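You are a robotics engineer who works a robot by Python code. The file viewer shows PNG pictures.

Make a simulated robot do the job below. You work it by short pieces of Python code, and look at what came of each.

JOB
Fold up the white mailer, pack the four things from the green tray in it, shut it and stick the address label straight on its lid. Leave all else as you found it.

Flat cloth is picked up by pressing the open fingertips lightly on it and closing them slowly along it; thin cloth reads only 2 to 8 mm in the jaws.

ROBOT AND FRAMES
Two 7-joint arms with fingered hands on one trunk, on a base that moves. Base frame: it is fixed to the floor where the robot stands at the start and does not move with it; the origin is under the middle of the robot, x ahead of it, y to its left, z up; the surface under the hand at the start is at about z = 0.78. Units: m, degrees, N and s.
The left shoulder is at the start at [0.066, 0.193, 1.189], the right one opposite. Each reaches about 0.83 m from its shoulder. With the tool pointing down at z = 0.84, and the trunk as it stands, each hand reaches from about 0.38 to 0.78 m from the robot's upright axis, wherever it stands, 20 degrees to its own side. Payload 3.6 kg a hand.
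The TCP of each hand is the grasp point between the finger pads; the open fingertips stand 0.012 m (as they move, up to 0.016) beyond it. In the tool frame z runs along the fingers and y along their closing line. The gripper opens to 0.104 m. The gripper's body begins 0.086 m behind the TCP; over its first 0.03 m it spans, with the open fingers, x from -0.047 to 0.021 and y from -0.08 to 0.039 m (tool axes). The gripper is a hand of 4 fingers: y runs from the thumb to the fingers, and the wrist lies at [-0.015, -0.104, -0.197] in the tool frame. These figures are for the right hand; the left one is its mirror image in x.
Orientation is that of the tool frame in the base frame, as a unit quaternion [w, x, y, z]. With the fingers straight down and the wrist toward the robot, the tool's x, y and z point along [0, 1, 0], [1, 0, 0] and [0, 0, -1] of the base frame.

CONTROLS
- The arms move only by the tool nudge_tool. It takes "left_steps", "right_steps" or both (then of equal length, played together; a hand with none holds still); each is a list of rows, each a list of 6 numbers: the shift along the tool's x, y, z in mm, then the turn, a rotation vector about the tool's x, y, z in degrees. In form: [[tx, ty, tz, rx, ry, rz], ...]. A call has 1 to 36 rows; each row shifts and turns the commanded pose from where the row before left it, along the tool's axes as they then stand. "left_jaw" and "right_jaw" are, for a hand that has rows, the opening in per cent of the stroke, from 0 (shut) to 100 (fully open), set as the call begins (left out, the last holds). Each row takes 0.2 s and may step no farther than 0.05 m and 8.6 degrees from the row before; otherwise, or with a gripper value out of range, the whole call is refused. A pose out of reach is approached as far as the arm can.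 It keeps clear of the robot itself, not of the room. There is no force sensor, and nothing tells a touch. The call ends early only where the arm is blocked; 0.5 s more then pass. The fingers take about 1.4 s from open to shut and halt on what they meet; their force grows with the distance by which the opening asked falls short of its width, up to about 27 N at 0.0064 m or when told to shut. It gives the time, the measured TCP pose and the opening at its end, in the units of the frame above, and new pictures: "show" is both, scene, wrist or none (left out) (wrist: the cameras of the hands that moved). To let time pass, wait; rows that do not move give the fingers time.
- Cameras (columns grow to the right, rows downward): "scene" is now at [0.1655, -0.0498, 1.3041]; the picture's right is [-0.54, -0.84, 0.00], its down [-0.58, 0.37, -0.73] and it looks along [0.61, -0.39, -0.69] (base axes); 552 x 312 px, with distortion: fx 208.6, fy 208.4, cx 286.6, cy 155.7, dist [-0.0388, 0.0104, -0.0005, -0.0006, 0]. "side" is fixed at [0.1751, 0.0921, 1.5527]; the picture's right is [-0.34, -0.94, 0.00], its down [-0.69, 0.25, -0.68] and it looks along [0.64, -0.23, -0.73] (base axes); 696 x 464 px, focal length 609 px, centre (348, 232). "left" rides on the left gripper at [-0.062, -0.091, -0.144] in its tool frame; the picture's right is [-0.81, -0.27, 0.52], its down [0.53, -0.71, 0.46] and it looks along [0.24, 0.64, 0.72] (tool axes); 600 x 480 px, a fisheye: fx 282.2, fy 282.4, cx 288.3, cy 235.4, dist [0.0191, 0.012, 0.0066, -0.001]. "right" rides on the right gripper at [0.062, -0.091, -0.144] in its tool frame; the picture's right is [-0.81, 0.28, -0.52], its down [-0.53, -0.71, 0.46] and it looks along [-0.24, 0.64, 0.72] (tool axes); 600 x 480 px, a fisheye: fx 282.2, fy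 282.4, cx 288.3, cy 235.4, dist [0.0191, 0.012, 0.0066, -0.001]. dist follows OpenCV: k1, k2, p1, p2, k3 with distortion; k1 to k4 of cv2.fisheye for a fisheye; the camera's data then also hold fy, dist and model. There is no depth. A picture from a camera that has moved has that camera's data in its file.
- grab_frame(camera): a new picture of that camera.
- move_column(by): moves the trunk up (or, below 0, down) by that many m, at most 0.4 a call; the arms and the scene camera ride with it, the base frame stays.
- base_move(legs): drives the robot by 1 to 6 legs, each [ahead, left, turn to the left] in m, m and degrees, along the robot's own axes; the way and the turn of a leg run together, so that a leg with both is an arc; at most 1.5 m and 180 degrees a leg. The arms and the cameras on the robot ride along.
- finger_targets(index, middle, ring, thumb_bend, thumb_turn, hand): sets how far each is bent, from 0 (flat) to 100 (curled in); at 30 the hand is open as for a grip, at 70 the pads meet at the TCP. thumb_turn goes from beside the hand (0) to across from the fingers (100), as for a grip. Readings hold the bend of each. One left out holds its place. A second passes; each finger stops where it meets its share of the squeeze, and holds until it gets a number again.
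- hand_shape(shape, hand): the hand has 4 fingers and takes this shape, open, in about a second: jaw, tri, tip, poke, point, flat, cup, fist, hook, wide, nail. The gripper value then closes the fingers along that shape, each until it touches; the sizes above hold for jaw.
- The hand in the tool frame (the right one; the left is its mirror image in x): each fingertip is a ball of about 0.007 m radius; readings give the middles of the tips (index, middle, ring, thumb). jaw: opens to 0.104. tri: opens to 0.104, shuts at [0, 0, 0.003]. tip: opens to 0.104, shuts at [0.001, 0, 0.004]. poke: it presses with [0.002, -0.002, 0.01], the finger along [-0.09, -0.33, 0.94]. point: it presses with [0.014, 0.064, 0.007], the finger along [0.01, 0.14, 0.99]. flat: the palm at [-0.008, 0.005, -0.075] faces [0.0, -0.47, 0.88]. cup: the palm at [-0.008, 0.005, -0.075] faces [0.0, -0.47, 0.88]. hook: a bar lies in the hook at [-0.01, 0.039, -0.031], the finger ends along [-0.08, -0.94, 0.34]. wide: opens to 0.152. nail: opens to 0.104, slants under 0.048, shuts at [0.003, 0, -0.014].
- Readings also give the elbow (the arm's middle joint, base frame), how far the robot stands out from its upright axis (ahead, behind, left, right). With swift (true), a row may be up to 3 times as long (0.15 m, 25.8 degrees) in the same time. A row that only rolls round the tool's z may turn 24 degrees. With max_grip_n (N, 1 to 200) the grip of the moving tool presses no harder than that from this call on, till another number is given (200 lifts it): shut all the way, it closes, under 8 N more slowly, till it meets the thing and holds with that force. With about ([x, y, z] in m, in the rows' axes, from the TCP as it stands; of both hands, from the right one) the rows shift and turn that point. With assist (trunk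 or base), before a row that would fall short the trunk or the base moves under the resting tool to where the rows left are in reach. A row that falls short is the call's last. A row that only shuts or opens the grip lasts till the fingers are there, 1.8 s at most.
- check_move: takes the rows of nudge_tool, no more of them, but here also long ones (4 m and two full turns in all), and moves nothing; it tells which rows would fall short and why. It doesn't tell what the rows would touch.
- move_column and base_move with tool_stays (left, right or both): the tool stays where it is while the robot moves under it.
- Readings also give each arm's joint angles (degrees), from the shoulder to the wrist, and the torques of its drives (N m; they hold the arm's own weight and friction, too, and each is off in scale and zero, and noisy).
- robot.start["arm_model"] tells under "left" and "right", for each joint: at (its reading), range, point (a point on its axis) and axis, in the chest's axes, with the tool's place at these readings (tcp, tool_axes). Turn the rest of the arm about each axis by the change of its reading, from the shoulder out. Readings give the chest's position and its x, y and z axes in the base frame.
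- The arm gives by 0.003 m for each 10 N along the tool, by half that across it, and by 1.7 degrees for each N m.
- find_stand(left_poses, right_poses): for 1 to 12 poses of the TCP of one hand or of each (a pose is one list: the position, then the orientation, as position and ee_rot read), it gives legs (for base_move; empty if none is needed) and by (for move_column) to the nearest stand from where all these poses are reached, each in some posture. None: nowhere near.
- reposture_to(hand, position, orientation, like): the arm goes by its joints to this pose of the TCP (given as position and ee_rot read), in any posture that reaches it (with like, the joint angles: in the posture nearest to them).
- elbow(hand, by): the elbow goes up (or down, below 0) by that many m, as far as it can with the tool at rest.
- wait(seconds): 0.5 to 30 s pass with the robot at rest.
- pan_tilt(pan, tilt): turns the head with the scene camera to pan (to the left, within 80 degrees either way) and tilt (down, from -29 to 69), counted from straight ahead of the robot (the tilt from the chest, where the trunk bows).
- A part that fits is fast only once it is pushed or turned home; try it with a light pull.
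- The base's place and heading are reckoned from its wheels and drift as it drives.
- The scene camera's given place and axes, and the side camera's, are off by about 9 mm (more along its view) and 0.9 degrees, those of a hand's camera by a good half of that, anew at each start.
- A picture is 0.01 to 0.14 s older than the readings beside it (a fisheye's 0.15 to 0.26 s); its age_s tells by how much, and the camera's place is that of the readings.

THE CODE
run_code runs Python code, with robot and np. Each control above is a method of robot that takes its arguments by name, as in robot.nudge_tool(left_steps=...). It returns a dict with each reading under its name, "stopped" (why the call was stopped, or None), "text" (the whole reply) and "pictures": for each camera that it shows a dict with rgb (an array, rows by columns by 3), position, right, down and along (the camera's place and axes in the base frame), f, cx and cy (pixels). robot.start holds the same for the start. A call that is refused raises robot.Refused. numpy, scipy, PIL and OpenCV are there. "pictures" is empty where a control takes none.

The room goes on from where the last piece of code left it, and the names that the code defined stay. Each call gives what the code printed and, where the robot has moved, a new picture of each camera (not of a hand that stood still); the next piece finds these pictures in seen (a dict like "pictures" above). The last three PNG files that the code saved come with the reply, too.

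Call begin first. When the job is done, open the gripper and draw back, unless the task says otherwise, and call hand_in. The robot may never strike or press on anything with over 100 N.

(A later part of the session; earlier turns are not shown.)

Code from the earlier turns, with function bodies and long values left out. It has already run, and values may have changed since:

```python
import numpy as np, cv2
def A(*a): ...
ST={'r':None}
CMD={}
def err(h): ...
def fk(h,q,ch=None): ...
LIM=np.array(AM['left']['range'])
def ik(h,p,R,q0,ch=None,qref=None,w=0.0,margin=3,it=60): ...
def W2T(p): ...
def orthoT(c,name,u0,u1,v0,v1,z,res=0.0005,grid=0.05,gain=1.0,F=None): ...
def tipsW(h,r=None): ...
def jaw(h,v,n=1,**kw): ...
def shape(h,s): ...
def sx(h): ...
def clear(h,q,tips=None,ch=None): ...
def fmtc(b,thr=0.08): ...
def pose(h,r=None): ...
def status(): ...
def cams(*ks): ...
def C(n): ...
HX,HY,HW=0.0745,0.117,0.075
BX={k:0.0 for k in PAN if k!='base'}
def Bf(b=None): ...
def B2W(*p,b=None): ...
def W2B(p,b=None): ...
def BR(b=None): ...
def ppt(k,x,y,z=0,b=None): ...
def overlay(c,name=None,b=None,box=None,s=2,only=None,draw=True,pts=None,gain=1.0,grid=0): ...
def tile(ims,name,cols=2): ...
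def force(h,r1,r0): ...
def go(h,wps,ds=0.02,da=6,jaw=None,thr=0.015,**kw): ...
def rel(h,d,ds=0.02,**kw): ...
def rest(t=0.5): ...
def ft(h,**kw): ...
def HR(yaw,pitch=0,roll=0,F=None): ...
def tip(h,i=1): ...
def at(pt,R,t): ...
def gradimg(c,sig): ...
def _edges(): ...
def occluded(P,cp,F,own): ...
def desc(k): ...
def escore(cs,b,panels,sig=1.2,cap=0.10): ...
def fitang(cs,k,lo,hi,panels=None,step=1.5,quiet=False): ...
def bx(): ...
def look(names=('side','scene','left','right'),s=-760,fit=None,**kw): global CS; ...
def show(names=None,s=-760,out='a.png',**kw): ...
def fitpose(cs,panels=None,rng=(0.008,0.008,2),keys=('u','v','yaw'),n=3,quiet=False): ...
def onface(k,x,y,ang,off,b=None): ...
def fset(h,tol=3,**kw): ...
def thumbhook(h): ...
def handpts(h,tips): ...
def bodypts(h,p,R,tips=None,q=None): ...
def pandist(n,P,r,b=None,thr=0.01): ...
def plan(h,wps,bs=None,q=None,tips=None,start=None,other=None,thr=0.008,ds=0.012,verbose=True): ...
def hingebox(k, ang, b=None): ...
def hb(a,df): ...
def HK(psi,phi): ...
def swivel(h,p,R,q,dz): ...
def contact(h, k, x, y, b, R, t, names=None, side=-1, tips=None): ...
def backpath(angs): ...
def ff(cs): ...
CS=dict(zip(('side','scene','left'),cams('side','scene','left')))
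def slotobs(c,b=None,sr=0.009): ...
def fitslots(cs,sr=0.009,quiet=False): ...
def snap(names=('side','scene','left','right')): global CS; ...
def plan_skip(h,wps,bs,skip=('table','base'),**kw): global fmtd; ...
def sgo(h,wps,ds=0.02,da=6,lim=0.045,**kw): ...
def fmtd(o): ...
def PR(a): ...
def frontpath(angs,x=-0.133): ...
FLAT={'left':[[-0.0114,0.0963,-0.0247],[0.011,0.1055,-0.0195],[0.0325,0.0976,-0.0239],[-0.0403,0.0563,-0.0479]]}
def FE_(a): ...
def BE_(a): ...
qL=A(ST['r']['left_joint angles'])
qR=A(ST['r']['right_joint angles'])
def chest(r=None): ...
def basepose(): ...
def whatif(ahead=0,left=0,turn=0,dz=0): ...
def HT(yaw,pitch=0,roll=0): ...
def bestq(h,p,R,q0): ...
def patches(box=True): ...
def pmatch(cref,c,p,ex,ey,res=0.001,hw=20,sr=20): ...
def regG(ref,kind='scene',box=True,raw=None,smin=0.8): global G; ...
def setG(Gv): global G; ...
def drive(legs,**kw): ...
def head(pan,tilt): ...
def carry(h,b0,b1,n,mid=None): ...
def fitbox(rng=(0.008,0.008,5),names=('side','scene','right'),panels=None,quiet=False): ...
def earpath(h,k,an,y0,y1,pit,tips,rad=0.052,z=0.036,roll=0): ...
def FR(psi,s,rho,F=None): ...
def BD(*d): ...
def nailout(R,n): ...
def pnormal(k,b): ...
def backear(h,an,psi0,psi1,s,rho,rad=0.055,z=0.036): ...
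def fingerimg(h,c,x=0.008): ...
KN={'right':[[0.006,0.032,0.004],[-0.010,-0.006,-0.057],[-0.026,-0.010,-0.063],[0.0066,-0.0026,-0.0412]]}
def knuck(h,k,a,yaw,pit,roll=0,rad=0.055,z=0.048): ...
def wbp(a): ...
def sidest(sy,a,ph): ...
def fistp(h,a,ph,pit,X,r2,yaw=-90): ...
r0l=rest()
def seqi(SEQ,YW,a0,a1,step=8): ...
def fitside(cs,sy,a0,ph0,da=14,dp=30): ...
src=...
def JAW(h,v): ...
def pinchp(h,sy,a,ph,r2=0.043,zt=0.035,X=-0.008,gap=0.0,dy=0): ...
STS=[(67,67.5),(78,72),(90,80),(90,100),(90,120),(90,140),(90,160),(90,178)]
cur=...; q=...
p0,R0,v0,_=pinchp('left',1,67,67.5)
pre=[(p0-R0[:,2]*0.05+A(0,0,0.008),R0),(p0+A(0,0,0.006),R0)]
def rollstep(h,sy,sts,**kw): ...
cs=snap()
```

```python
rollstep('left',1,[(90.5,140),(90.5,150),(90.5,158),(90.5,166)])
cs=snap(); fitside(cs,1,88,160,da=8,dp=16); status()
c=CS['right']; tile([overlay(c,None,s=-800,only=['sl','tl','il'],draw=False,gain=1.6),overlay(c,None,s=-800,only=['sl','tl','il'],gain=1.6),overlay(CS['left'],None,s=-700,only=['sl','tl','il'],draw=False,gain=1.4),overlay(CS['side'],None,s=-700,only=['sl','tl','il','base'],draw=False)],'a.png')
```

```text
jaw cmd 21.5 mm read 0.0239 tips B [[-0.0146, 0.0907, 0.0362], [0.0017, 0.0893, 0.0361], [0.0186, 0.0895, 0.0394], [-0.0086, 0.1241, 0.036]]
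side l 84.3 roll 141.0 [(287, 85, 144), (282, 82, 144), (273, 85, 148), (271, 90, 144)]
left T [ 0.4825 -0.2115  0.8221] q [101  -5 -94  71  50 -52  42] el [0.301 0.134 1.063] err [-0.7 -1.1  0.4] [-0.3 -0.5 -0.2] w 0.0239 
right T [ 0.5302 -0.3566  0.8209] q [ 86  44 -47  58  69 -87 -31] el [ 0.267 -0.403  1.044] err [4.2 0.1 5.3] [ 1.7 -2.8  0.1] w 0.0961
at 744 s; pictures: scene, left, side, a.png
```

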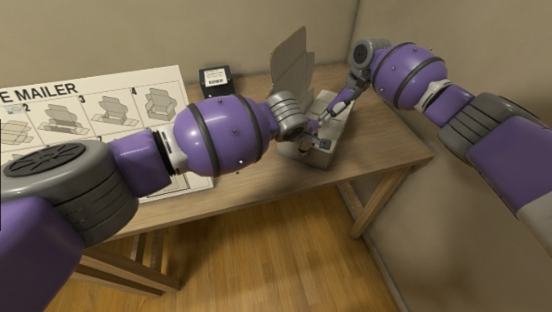

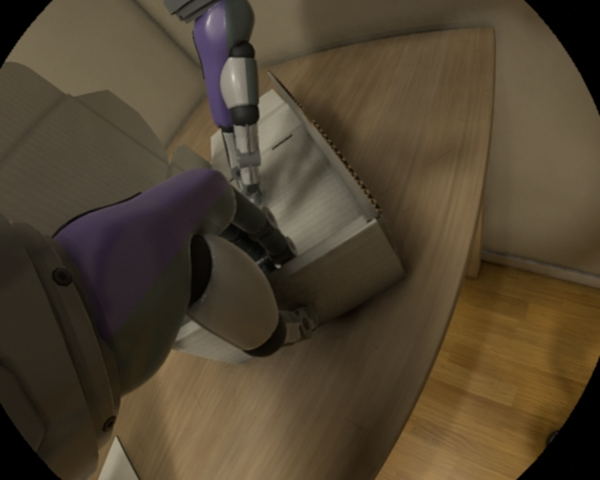

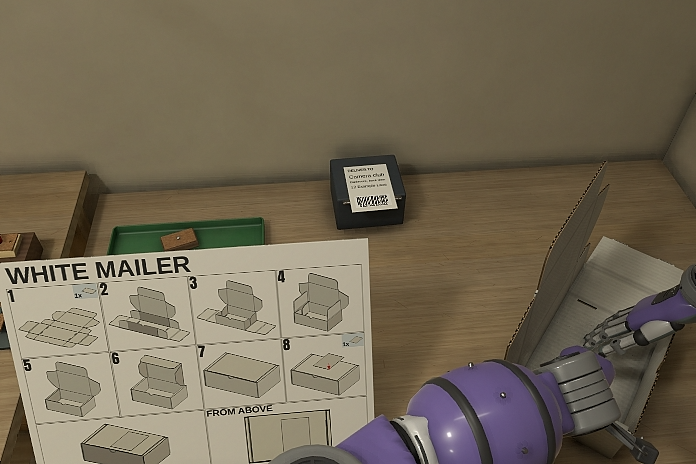

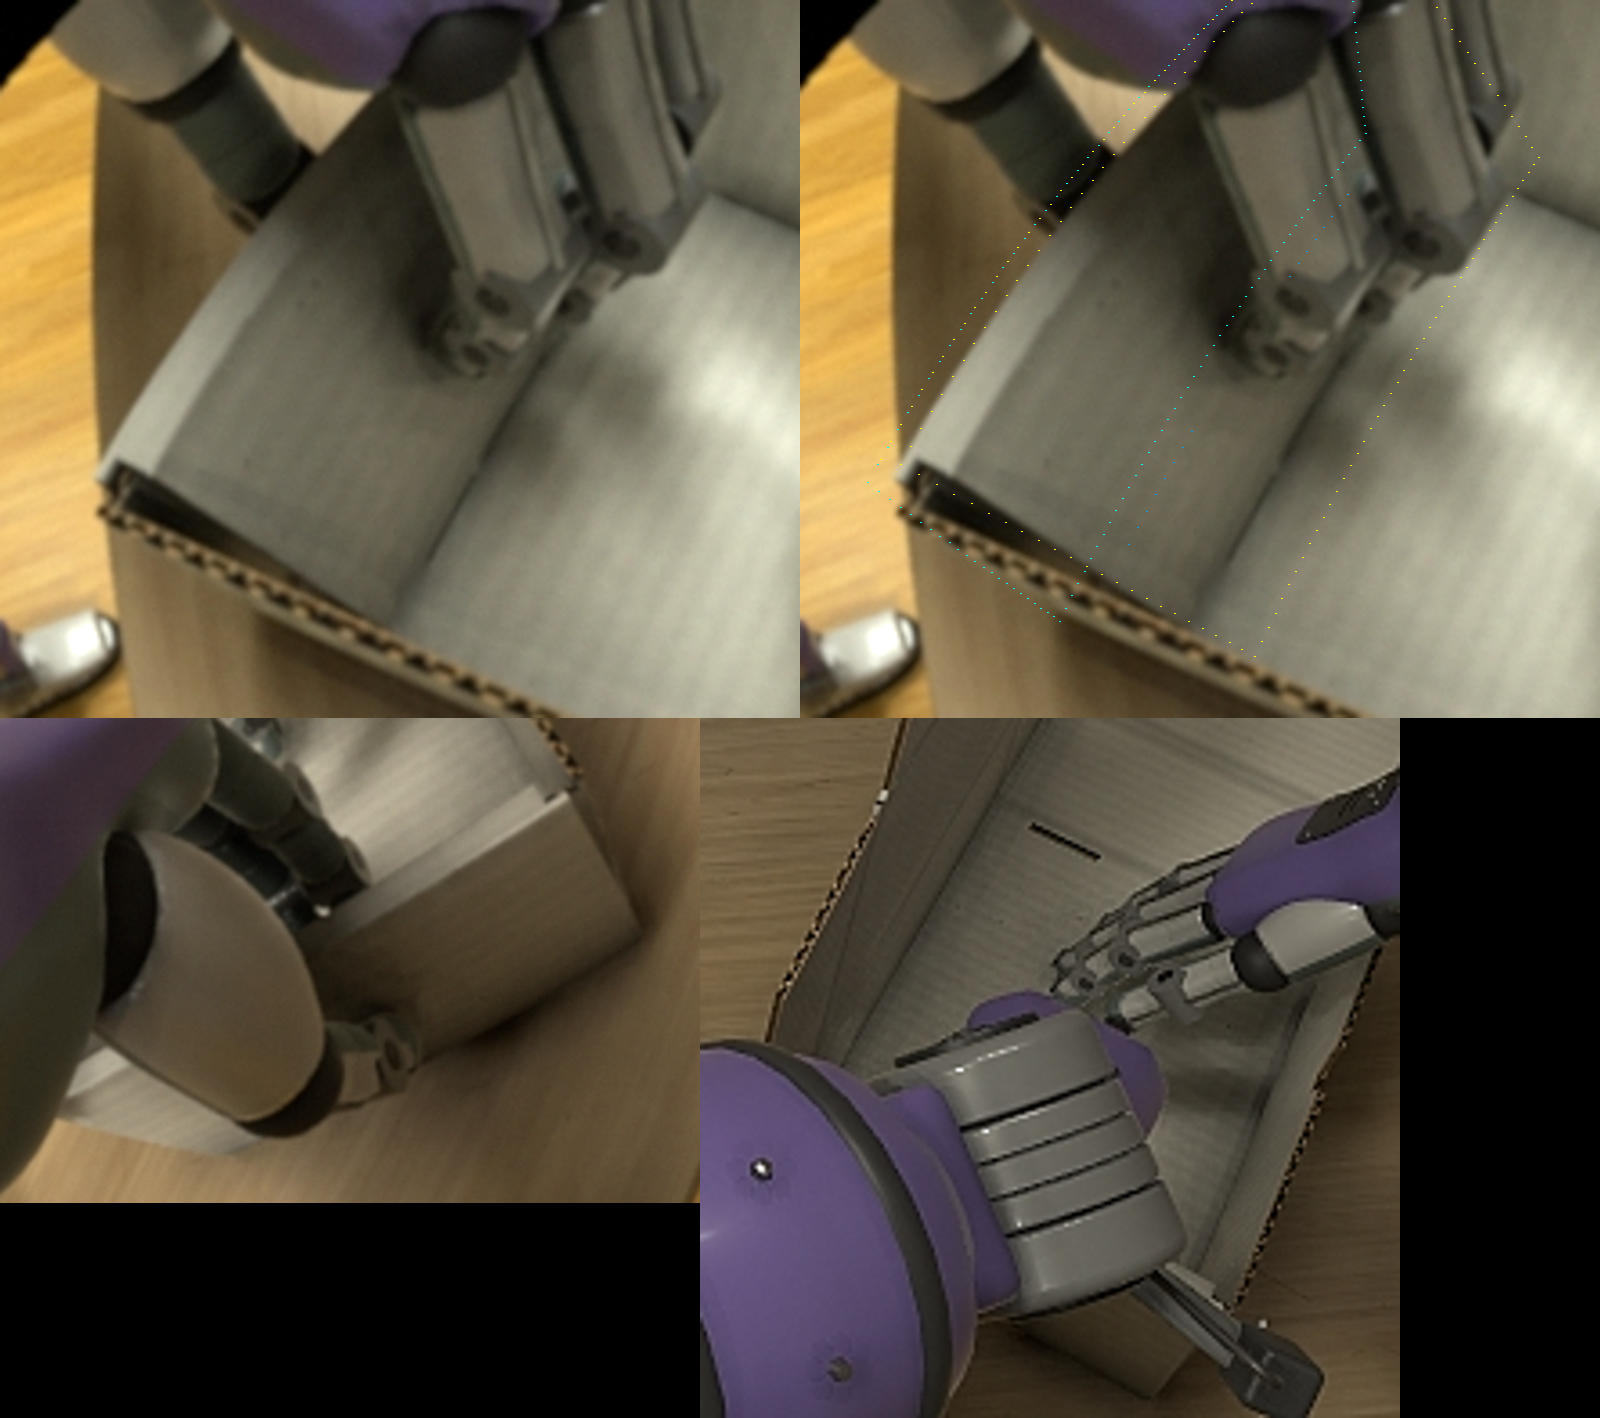

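```python
rollstep('left',1,[(90.5,173)]); c1=cams('right')[0]
rollstep('left',1,[(90.5,180)]); c2=cams('right')[0]
jaw('left',0,n=3); r=rest(); print(r['left_width'],W2B(tipsW('left')).round(4).tolist())
BX.update(sidest(1,90,180)); cs=snap(); status()
bxx=(40,60,260,250)
tile([overlay(c,None,box=bxx,s=-760,only=['sl','tl','il'],draw=d,gain=1.6) for c,d in ((c1,False),(c2,False),(CS['right'],False),(CS['right'],True))],'a.png')
```

```text
jaw cmd 16.6 mm read 0.0201 tips B [[-0.0136, 0.0911, 0.0346], [0.0014, 0.0914, 0.0348], [0.0194, 0.0923, 0.0382], [-0.0089, 0.1238, 0.0368]]
jaw cmd 11.7 mm read 0.018 tips B [[-0.0165, 0.0927, 0.0347], [0.0009, 0.0918, 0.0343], [0.0177, 0.0933, 0.0369], [-0.0092, 0.1241, 0.0389]]
0.0177 [[-0.0151, 0.0934, 0.0347], [0.0007, 0.0919, 0.0343], [0.0175, 0.0933, 0.0368], [-0.0094, 0.1241, 0.0389]]
left T [ 0.4819 -0.2114  0.8228] q [103 -10 -92  61  61 -57  31] el [0.3   0.103 1.071] err [ 2.  -3.9  3.4] [-1.  -1.  -0.9] w 0.0177 
right T [ 0.5297 -0.3564  0.8207] q [ 86  44 -47  58  70 -87 -31] el [ 0.264 -0.404  1.042] err [3.8 0.3 5.1] [ 1.7 -2.6  0.5] w 0.0961
at 748 s; pictures: scene, left, side, a.png
```

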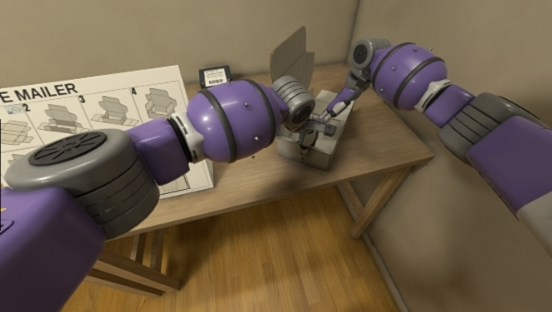

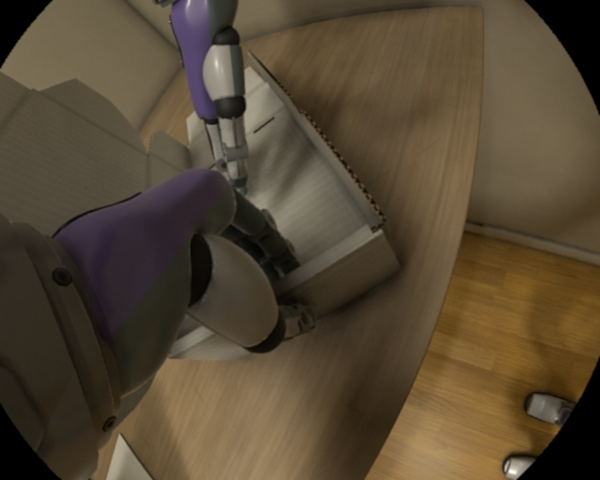

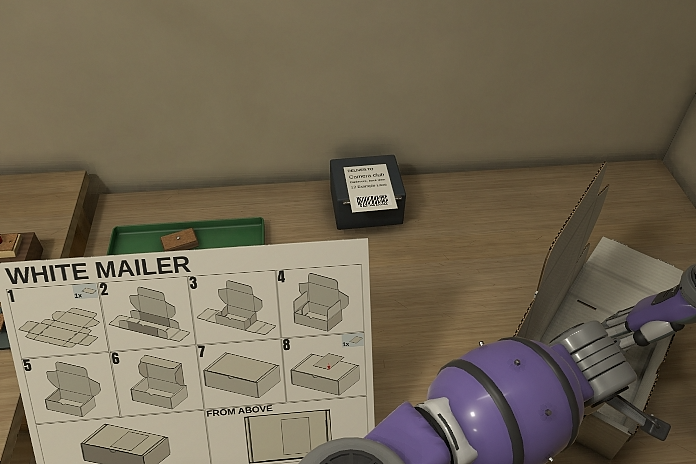

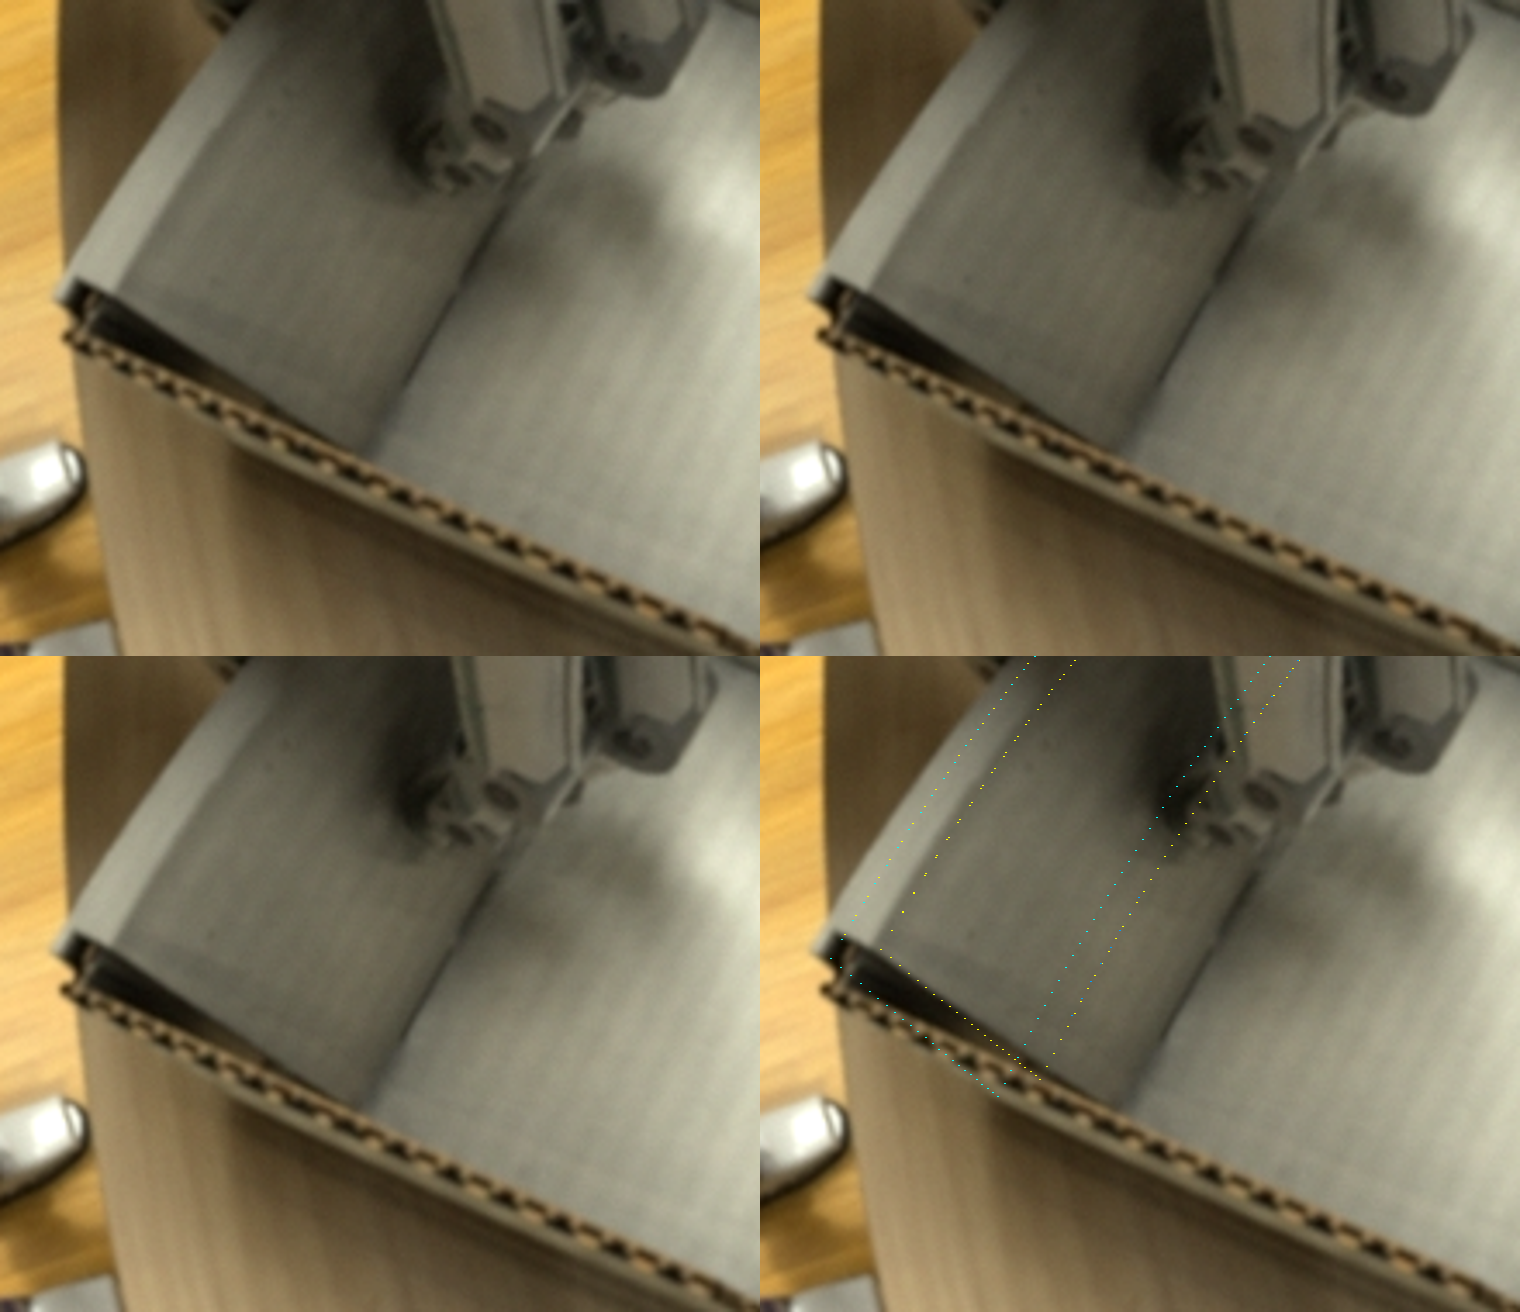

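```python
c=CS['right']; print('FL',force('left',ST['r'],r0l))
print(W2B(c['position']))
# unwarp onto the floor plane and onto a plane through the panel
o,R=Bf()
im1=orthoT(c,None,-0.085,0.085,0.04,0.15,0.0,res=0.0002,grid=0.02,gain=1.7,F=(o,R))
def fitside3(cs,sy,A_,T_,PH):
    s='l' if sy>0 else 'r'; ks=['s'+s,'t'+s,'i'+s]
    best=sorted(((escore(cs,{**BX,'s'+s:a,'t'+s:t,'i'+s:ph-t},ks,1.2),a,t,ph) for a in A_ for t in T_ for ph in PH),reverse=True)
    print([tuple(np.round(b,1).tolist()) for b in best[:5]]); _,a,t,ph=best[0]; BX.update({'s'+s:float(a),'t'+s:float(t),'i'+s:float(ph-t)})
fitside3([c],1,(86,88,90),(60,75,90,105),np.arange(150,181,2.))
im2=overlay(c,None,box=(90,70,240,220),s=5.5,only=['sl','tl','il'],gain=1.7)
tile([im1,im2],'a.png'); print(W2B(ppt('il',0,0.2725,-0.0027)),W2B(ppt('il',0,0.198,0)))
```

```text
FL [ 6.596  -7.1736 -6.2052]
[-0.0963  0.0232  0.1978]
[(85.2, 88.0, 105.0, 162.0), (83.7, 88.0, 105.0, 160.0), (81.4, 88.0, 105.0, 164.0), (80.6, 88.0, 90.0, 160.0), (80.4, 88.0, 105.0, 166.0)]
[-0.      0.0847  0.0033] [0.     0.1128 0.0724]
at 748 s; pictures: a.png
```

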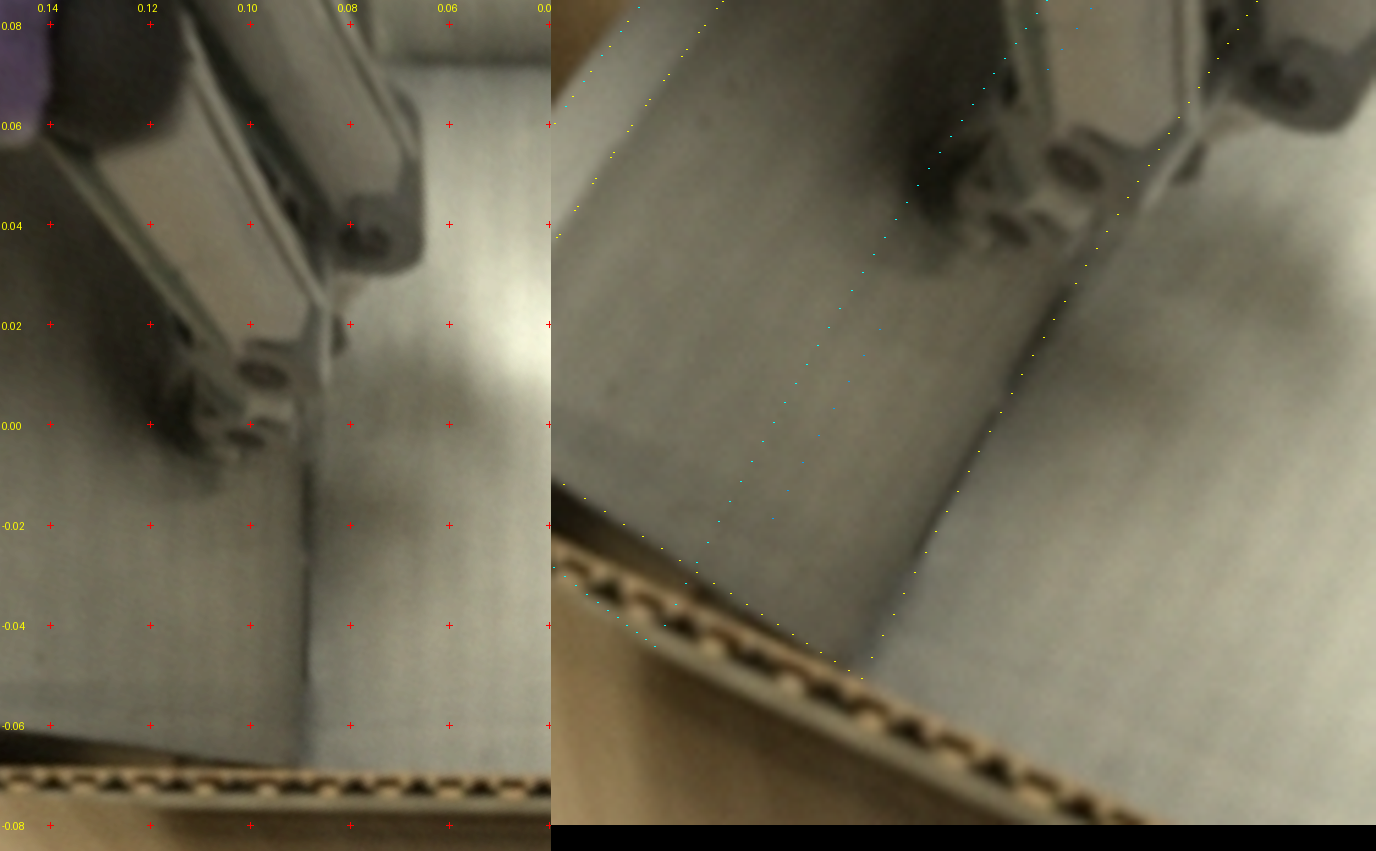

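```python
def rep(h):
    r=ST['r']; T=W2B(tipsW(h)); print('w',r[h+'_width'],'fing Y,z',T[:3,1].mean().round(4),T[:2,2].mean().round(4),'thumb',T[3,1:].round(4),'errB',(err(h)[0]@BR()).round(1))
p,R=CMD['left']; print(W2B(p)); rep('left')
pc=B2W(-0.008,0.1085,0.0405)
for pit in (4,-2,-8,-14):
    go('left',[(pc,HR(-90,pit))],ds=0.002,da=2,thr=0.004); rest(); rep('left')
cs=snap(); bxx=(40,60,260,250)
tile([overlay(CS['right'],None,box=bxx,s=-760,only=['sl','tl','il'],draw=False,gain=1.6),overlay(CS['left'],None,s=-760,only=['sl','tl','il'],draw=False,gain=1.4)],'a.png')
```

```text
[-0.008   0.1127  0.0364]
w 0.0177 fing Y,z 0.0928 0.0345 thumb [0.1241 0.0389] errB [-1.6 -4.1  3.4]
w 0.0164 fing Y,z 0.0939 0.0362 thumb [0.1223 0.0377] errB [-1.8 -0.1 -1.2]
w 0.0162 fing Y,z 0.0943 0.0366 thumb [0.1204 0.0361] errB [-1.6 -0.1 -1.5]
w 0.016 fing Y,z 0.0976 0.0373 thumb [0.1194 0.0359] errB [-1.6  1.8 -2.5]
w 0.0113 fing Y,z 0.099 0.0382 thumb [0.1176 0.0352] errB [-1.8  2.  -2.4]
at 755 s; pictures: scene, left, side, a.png
```

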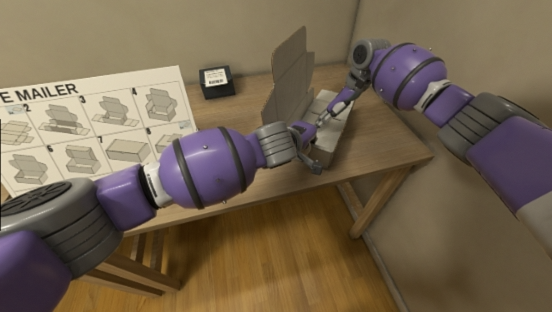

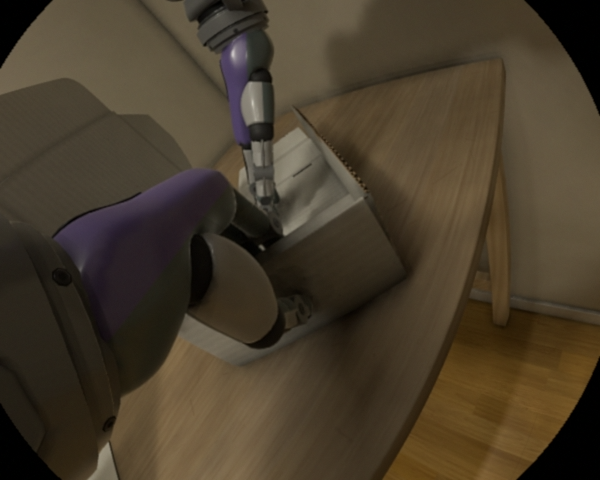

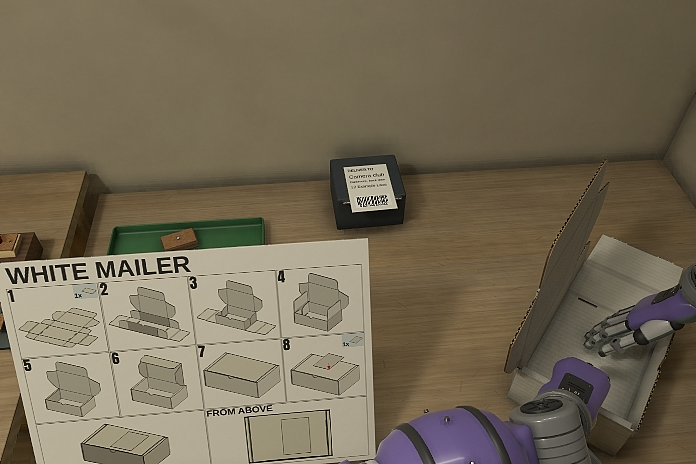

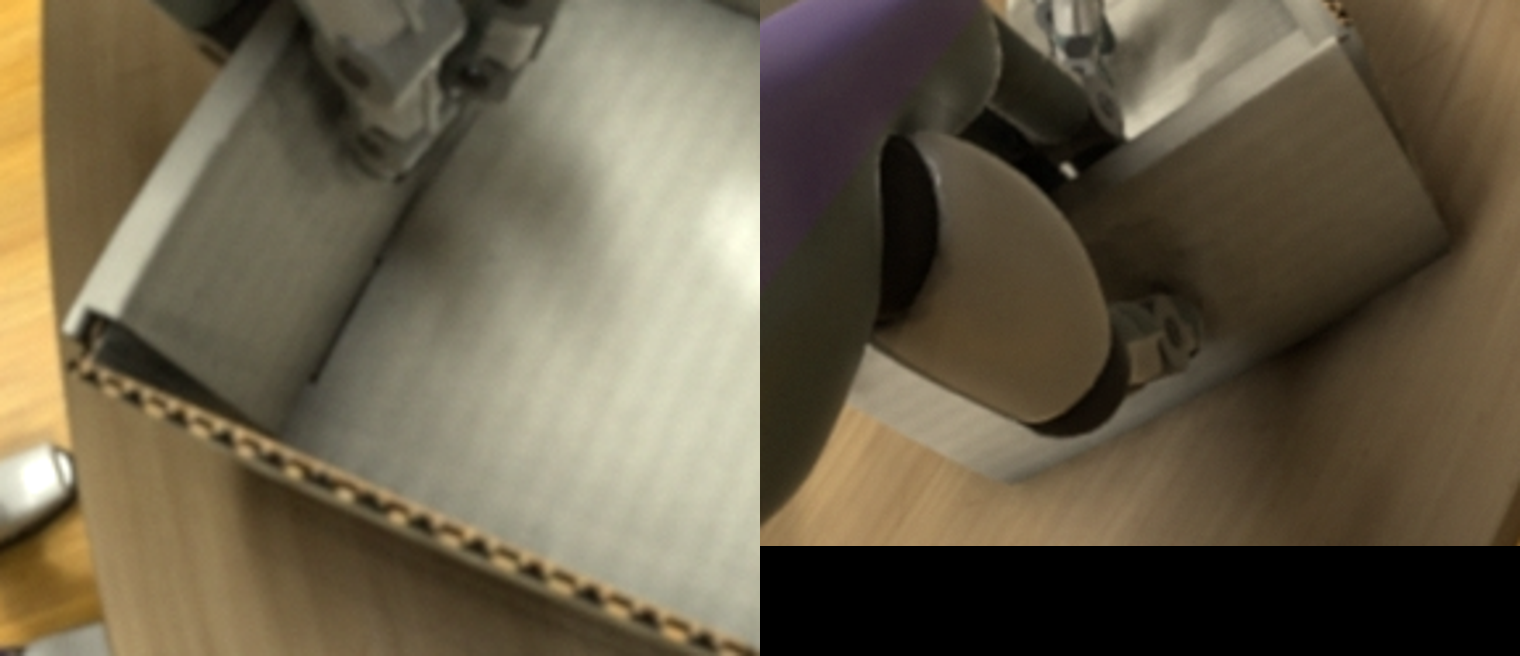

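```python
fitslots(cs); rep('left')
pc=pose('left')[0]
for pit,dz in ((-8,-0.001),(-2,-0.002),(2,-0.003)):
    go('left',[(pc+A(0,0,dz),HR(-90,pit))],ds=0.002,da=2,thr=0.004); rest(); rep('left')
c1=cams('right')[0]
go('left',[(pc+A(0,0,-0.001),HR(-90,0))],ds=0.002,da=2,thr=0.004)
jaw('left',16,n=2); rest(); rep('left'); jaw('left',28,n=2); rest(); rep('left')
BX.update(sidest(1,90,180)); cs=snap(); fitslots(cs); o,R=Bf()
tile([orthoT(c,None,-0.085,0.085,0.04,0.15,0.0,res=0.0002,grid=0.02,gain=1.7,F=(o,R)) for c in (c1,CS['right'])]+[overlay(CS['right'],None,box=bxx,s=-600,only=['sl','tl','il'],gain=1.6)],'a.png',3)
```

```text
slots 2 u 0.5730 v -0.2796 yaw 50.73 rms 0.3
w 0.0113 fing Y,z 0.104 0.0382 thumb [0.1228 0.0352] errB [-1.7  2.  -2.4]
w 0.0115 fing Y,z 0.1041 0.0365 thumb [0.1236 0.0353] errB [-0.2 -0.1  0.6]
w 0.0118 fing Y,z 0.1047 0.0369 thumb [0.1231 0.0363] errB [-0.2 -0.7  1.4]
w 0.0119 fing Y,z 0.1048 0.0368 thumb [0.1237 0.0365] errB [-1.5 -1.3  3. ]
w 0.0152 fing Y,z 0.1015 0.0314 thumb [0.1247 0.0335] errB [-2.  -0.3 -2.4]
w 0.0288 fing Y,z 0.0935 0.0312 thumb [0.1367 0.0317] errB [-1.9 -0.8 -2.2]
slots 2 u 0.5737 v -0.2776 yaw 49.76 rms 0.4
at 764 s; pictures: scene, left, side, a.png
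```

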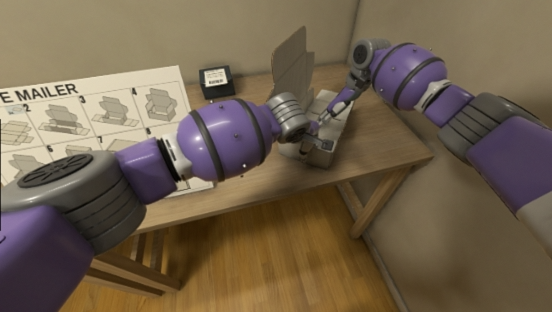

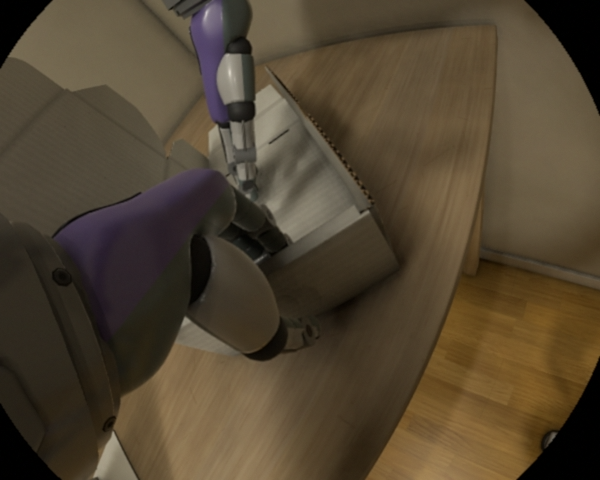

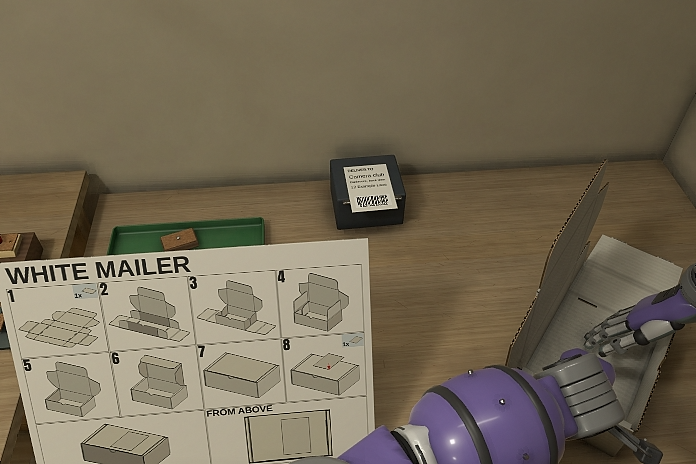

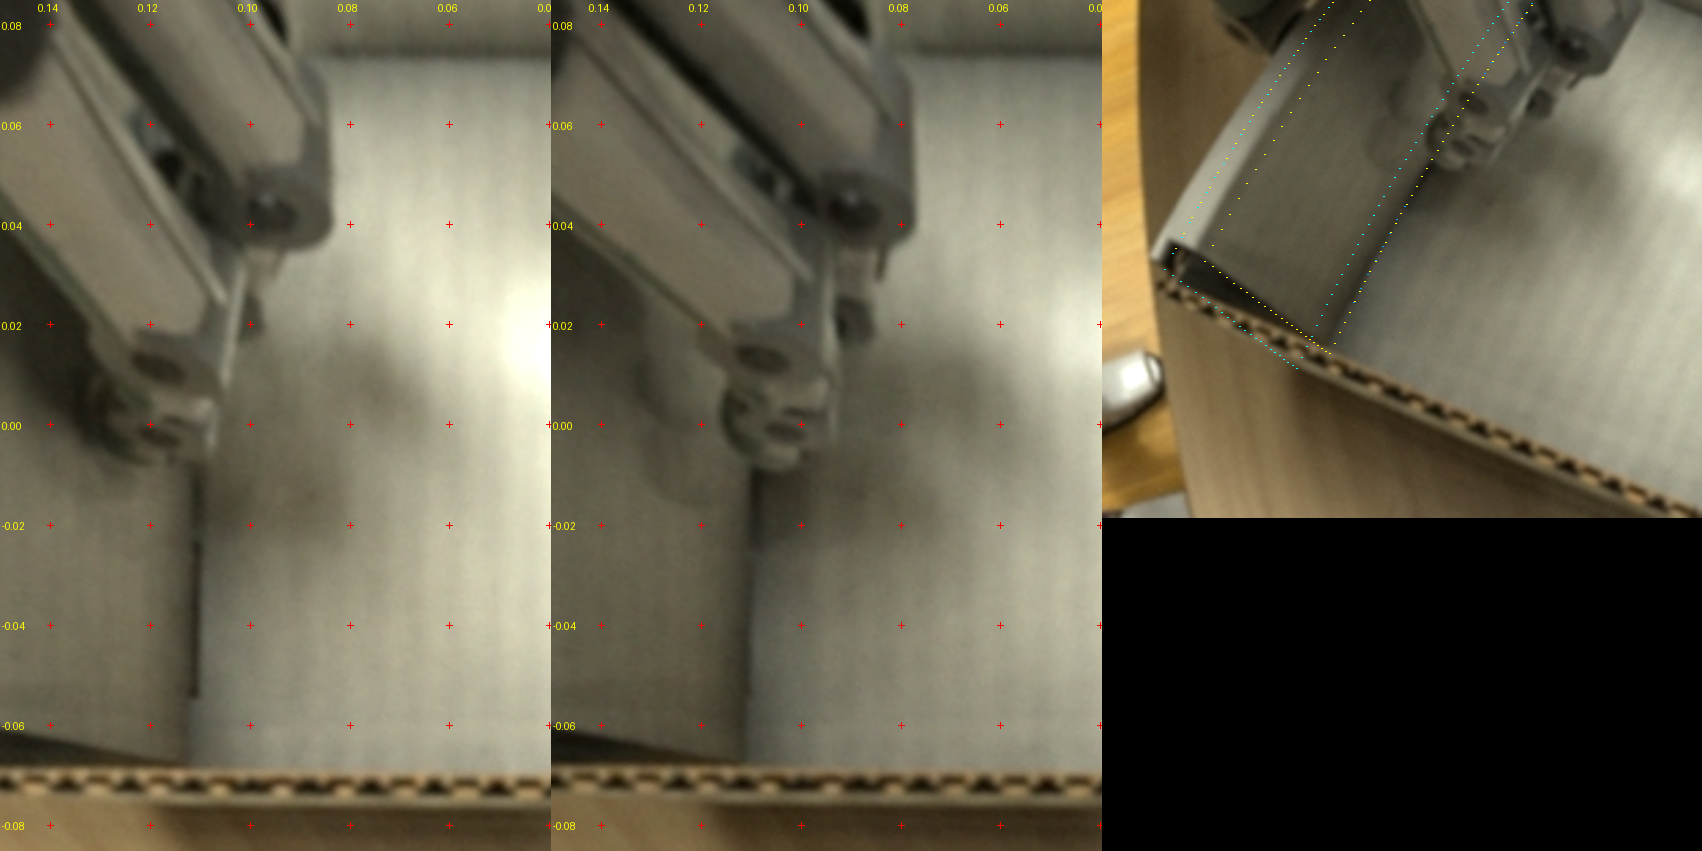

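```python
jaw('left',40)
p,R=CMD['left']
go('left',[(p+A(0,0,0.07),None),(p+BD(0,0.08,0.075),HR(-88,-15)),(p+BD(-0.01,0.15,0.06),HR(-85,-30))])
rel('right',(0,0,0.014),ds=0.005)
sgo('right',[(CMD['right'][0]+BD(-0.01,0,0.10),None)])
rest(); cs=snap(); fitslots(cs); fitpose(cs,panels=['base','sl','tl','sr','tr','ir'],rng=(0.004,0.004,1.5))
fitang(cs,'f',80,100,panels=['f','efr']); fitang(cs,'b',80,100,panels=['ebr','lid','flap','wl','wr']); BX.update(efl=90,ebl=90); status()
show(s=-700)
```

```text
slots 3 u 0.5705 v -0.2774 yaw 49.26 rms 0.7
pose {'u': 0.5745, 'v': -0.2807, 'yaw': 49.0205}
f 87.5 peaks [(88, 668)] median 445
b 86.0 peaks [(86, 566), (95, 393)] median 311
left T [ 0.3608 -0.1225  0.8787] q [ 84  25 -94 129  -9 -68  74] el [0.236 0.29  0.989] err [ 1.4 -1.6 -1.4] [-0.  -0.2 -0.3] w 0.0409 
right T [ 0.518  -0.3653  0.9285] q [  95   48  -47   64   72 -101  -26] el [ 0.268 -0.418  1.091] err [-1.5 -1.  -1.1] [-0.  -0.5  0.2] w 0.0961
at 772 s; pictures: scene, right, left, side, a.png
```

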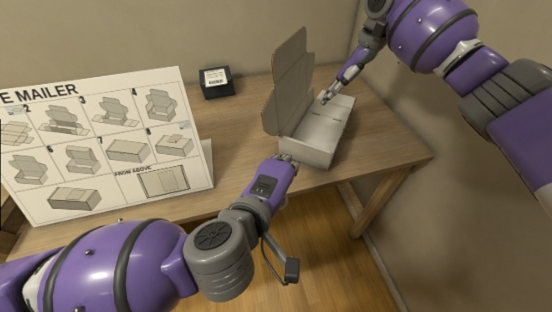

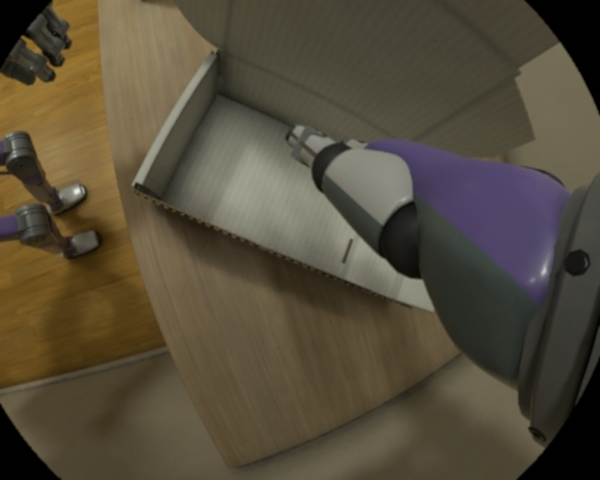

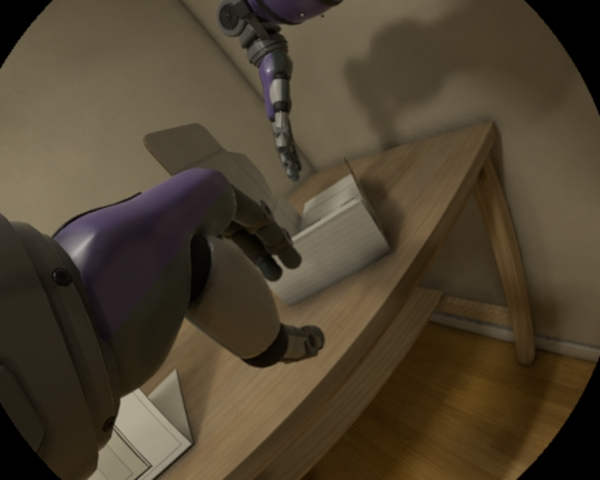

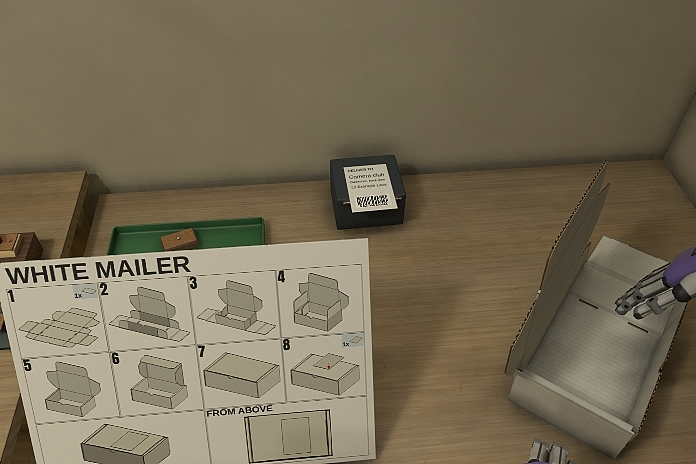

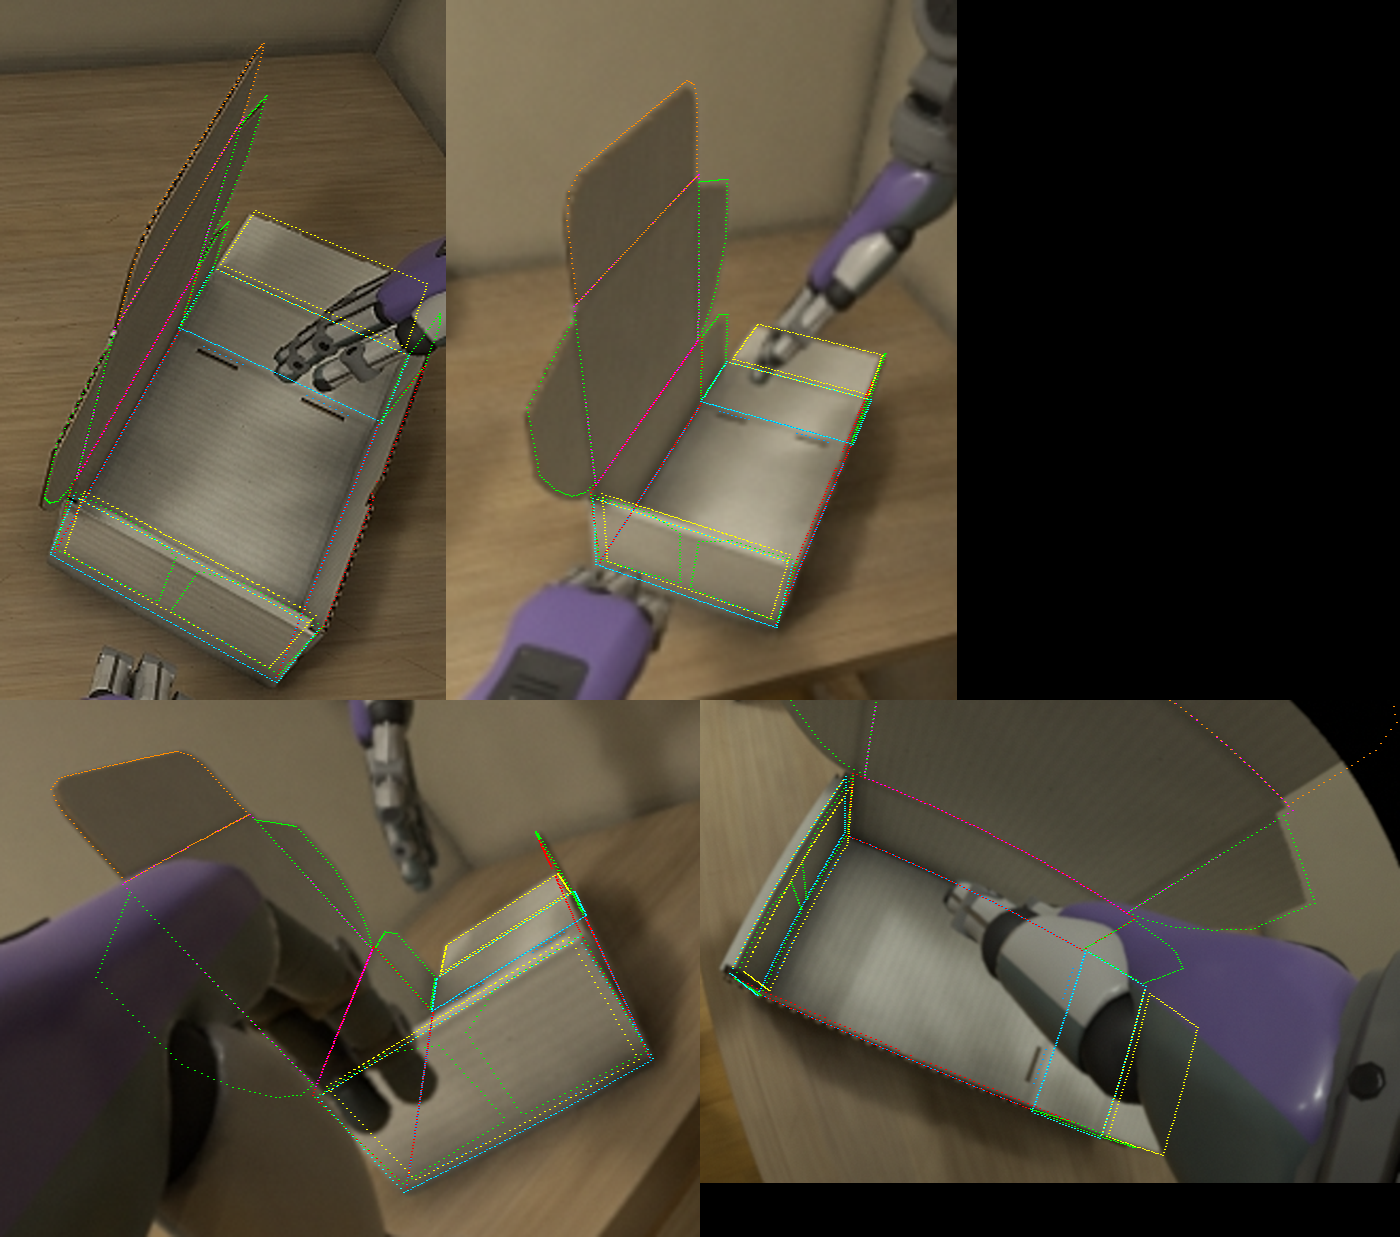

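```python
BX.update(u=0.572,v=-0.2785,yaw=49.2); BNOW=dict(BX)
KN['right']=[[-a,b,c] for a,b,c in KN['left']]
def family(h,p,R,q0,step=6,n=22):
    q,e=bestq(h,p,R,q0)
    if e>1: return []
    out=[q]
    for sg in (1,-1):
        qq=q.copy(); prev=None
        for i in range(n):
            pp,RR,pts,axs=fk(h,qq); J=np.array([np.r_[np.cross(axs[j],pp-pts[j]),axs[j]] for j in range(7)]).T; nv=np.linalg.svd(J)[2][-1]
            if prev is None: nv=nv*sg*np.sign(nv[2])
            elif nv@prev<0: nv=-nv
            prev=nv; q2=qq+nv*step
            if (q2<LIM[:,0]+3).any() or (q2>LIM[:,1]-3).any(): break
            qq,e,_=ik(h,p,R,q2,it=6)
            if e>1: break
            out.append(qq)
    return out
def quality(h,q,tips=None):
    c=clear(h,q,tips); m=min(v[0] for k,v in c.items() if k!='table'); jm=min((q-LIM[:,0]).min(),(LIM[:,1]-q).min()); return min(m,0.06,jm/300),c
def bestfam(h,p,R,q0):
    F=family(h,p,R,q0)
    if not F: return None,'unreachable'
    s=[quality(h,q)[0]-1e-5*np.abs(q-q0).sum() for q in F]; q=F[int(np.argmax(s))]
    ok=[W2T(fk(h,x)[2][3])[2] for x in F if quality(h,x)[0]>0.025]
    return q,'%s %s elz ok %s'%(q.round(0).astype(int),fmtc(clear(h,q),0.06),(round(min(ok),2),round(max(ok),2)) if ok else None)
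def evalright(mv,bp,pin=(0.0,0.042,15,31,-6)):
    whatif(*mv); BX.update(BNOW); BX.update(u=bp[0],v=bp[1],yaw=bp[2]); print('====',mv,bp,'sh',W2T(fk('left',qL)[2][1])[:2],W2T(fk('right',qR)[2][1])[:2])
    Rp=HR(*pin[2:]); pp,_=at(B2W(pin[0],pin[1],0.007),Rp,FLAT['left'][1]); print('pin',bestfam('left',pp,Rp,A(86,44,-47,58,69,-87,-31))[1])
    K=[('ef0',knuck('right','efr',0,56,-8,z=0.056),A(66,-9,-83,96,-7,-93,70)),('ef130',knuck('right','efr',130,100,-8,z=0.056),A(85,2,-79,78,39,-48,23)),
       ('eb0',knuck('right','ebr',0,88,-25,z=0.053),A(80,27,-85,97,5,-33,58)),('eb139',knuck('right','ebr',139,60,-8,z=0.055),A(86,-6,-84,75,14,-71,70)),
       ('f0',fistp('right',0,0,-60,-0.035,0.045),A(54,13,-92,70,-107,-48,143)),('f50',fistp('right',50,0,-57,-0.02,0.05),A(56,20,-78,101,-70,-31,100)),('f218',fistp('right',90,128,4,0,0.046,yaw=-100),A(101,-14,-91,51,68,-49,13)),
       ('p0',pinchp('right',-1,67,67.5)[:2],A(60,8,-77,73,-120,-44,150)),('p1',pinchp('right',-1,90,170)[:2],A(101,-5,-94,71,50,-52,42))]
    for n,(p,R),q0 in K: print(n,bestfam('right',p,R,q0)[1])
    whatif(); BX.update(BNOW)
o,hd=basepose(); print(W2T(o),hd+14)
evalright((0,0,-25,0),(0.605,-0.30,-80))
evalright((0,0,-38,0),(0.605,-0.31,-82))
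```

```text
[-0.0533 -0.0316  0.    ] 4.588890548932351
==== (0, 0, -25, 0) (0.605, -0.3, -80) sh [0.0828 0.1218] [-0.0508 -0.2395]
pin unreachable
ef0 [ 65  27 -67 117   1 -91  72]  elz ok (np.float64(0.85), np.float64(1.19))
ef130 [ 88  39 -78  89  56 -38  15]  elz ok (np.float64(0.89), np.float64(1.18))
eb0 [ 49  46 -35  94  54 -25  -5] table:0.059(palm) elz ok (np.float64(0.91), np.float64(1.13))
eb139 [ 89  34 -80  92  23 -63  71]  elz ok (np.float64(0.88), np.float64(1.18))
f0 [  70   37 -114   76  -90  -70  155]  elz ok (np.float64(0.9), np.float64(0.98))
f50 [ 55  53 -70 107 -86 -34 135]  elz ok (np.float64(0.89), np.float64(1.08))
f218 [102  27 -89  71  75 -46   6]  elz ok (np.float64(0.94), np.float64(1.18))
p0 [  85   37 -112   80  -90  -73  159] table:0.047(palm) elz ok (np.float64(0.94), np.float64(1.04))
p1 [101  33 -89  84  59 -48  29]  elz ok (np.float64(0.91), np.float64(1.2))
==== (0, 0, -38, 0) (0.605, -0.31, -82) sh [0.1138 0.0873] [-0.0976 -0.2347]
pin unreachable
ef0 [ 69  13 -72 106   1 -88  67]  elz ok (np.float64(0.86), np.float64(1.2))
ef130 [ 87  19 -73  76  58 -43   2]  elz ok (np.float64(0.91), np.float64(1.17))
eb0 [ 71  37 -62  85  51 -20   4] table:0.059(palm) elz ok (np.float64(0.9), np.float64(1.12))
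eb139 [ 91  15 -83  78  24 -60  65]  elz ok (np.float64(0.91), np.float64(1.17))
f0 [  75   24 -117   68  -91  -64  158]  elz ok (np.float64(0.9), np.float64(0.97))
f50 [ 64  38 -77  99 -86 -27 133]  elz ok (np.float64(0.88), np.float64(1.08))
f218 [102   4 -86  50  79 -48  -6]  elz ok (np.float64(0.99), np.float64(1.16))
p0 [  87   21 -114   69  -90  -69  163] table:0.049(palm) elz ok (np.float64(0.96), np.float64(1.02))
p1 [101  13 -88  69  63 -49  20]  elz ok (np.float64(0.95), np.float64(1.19))
at 772 s; pictures: none, as the robot has not moved
```

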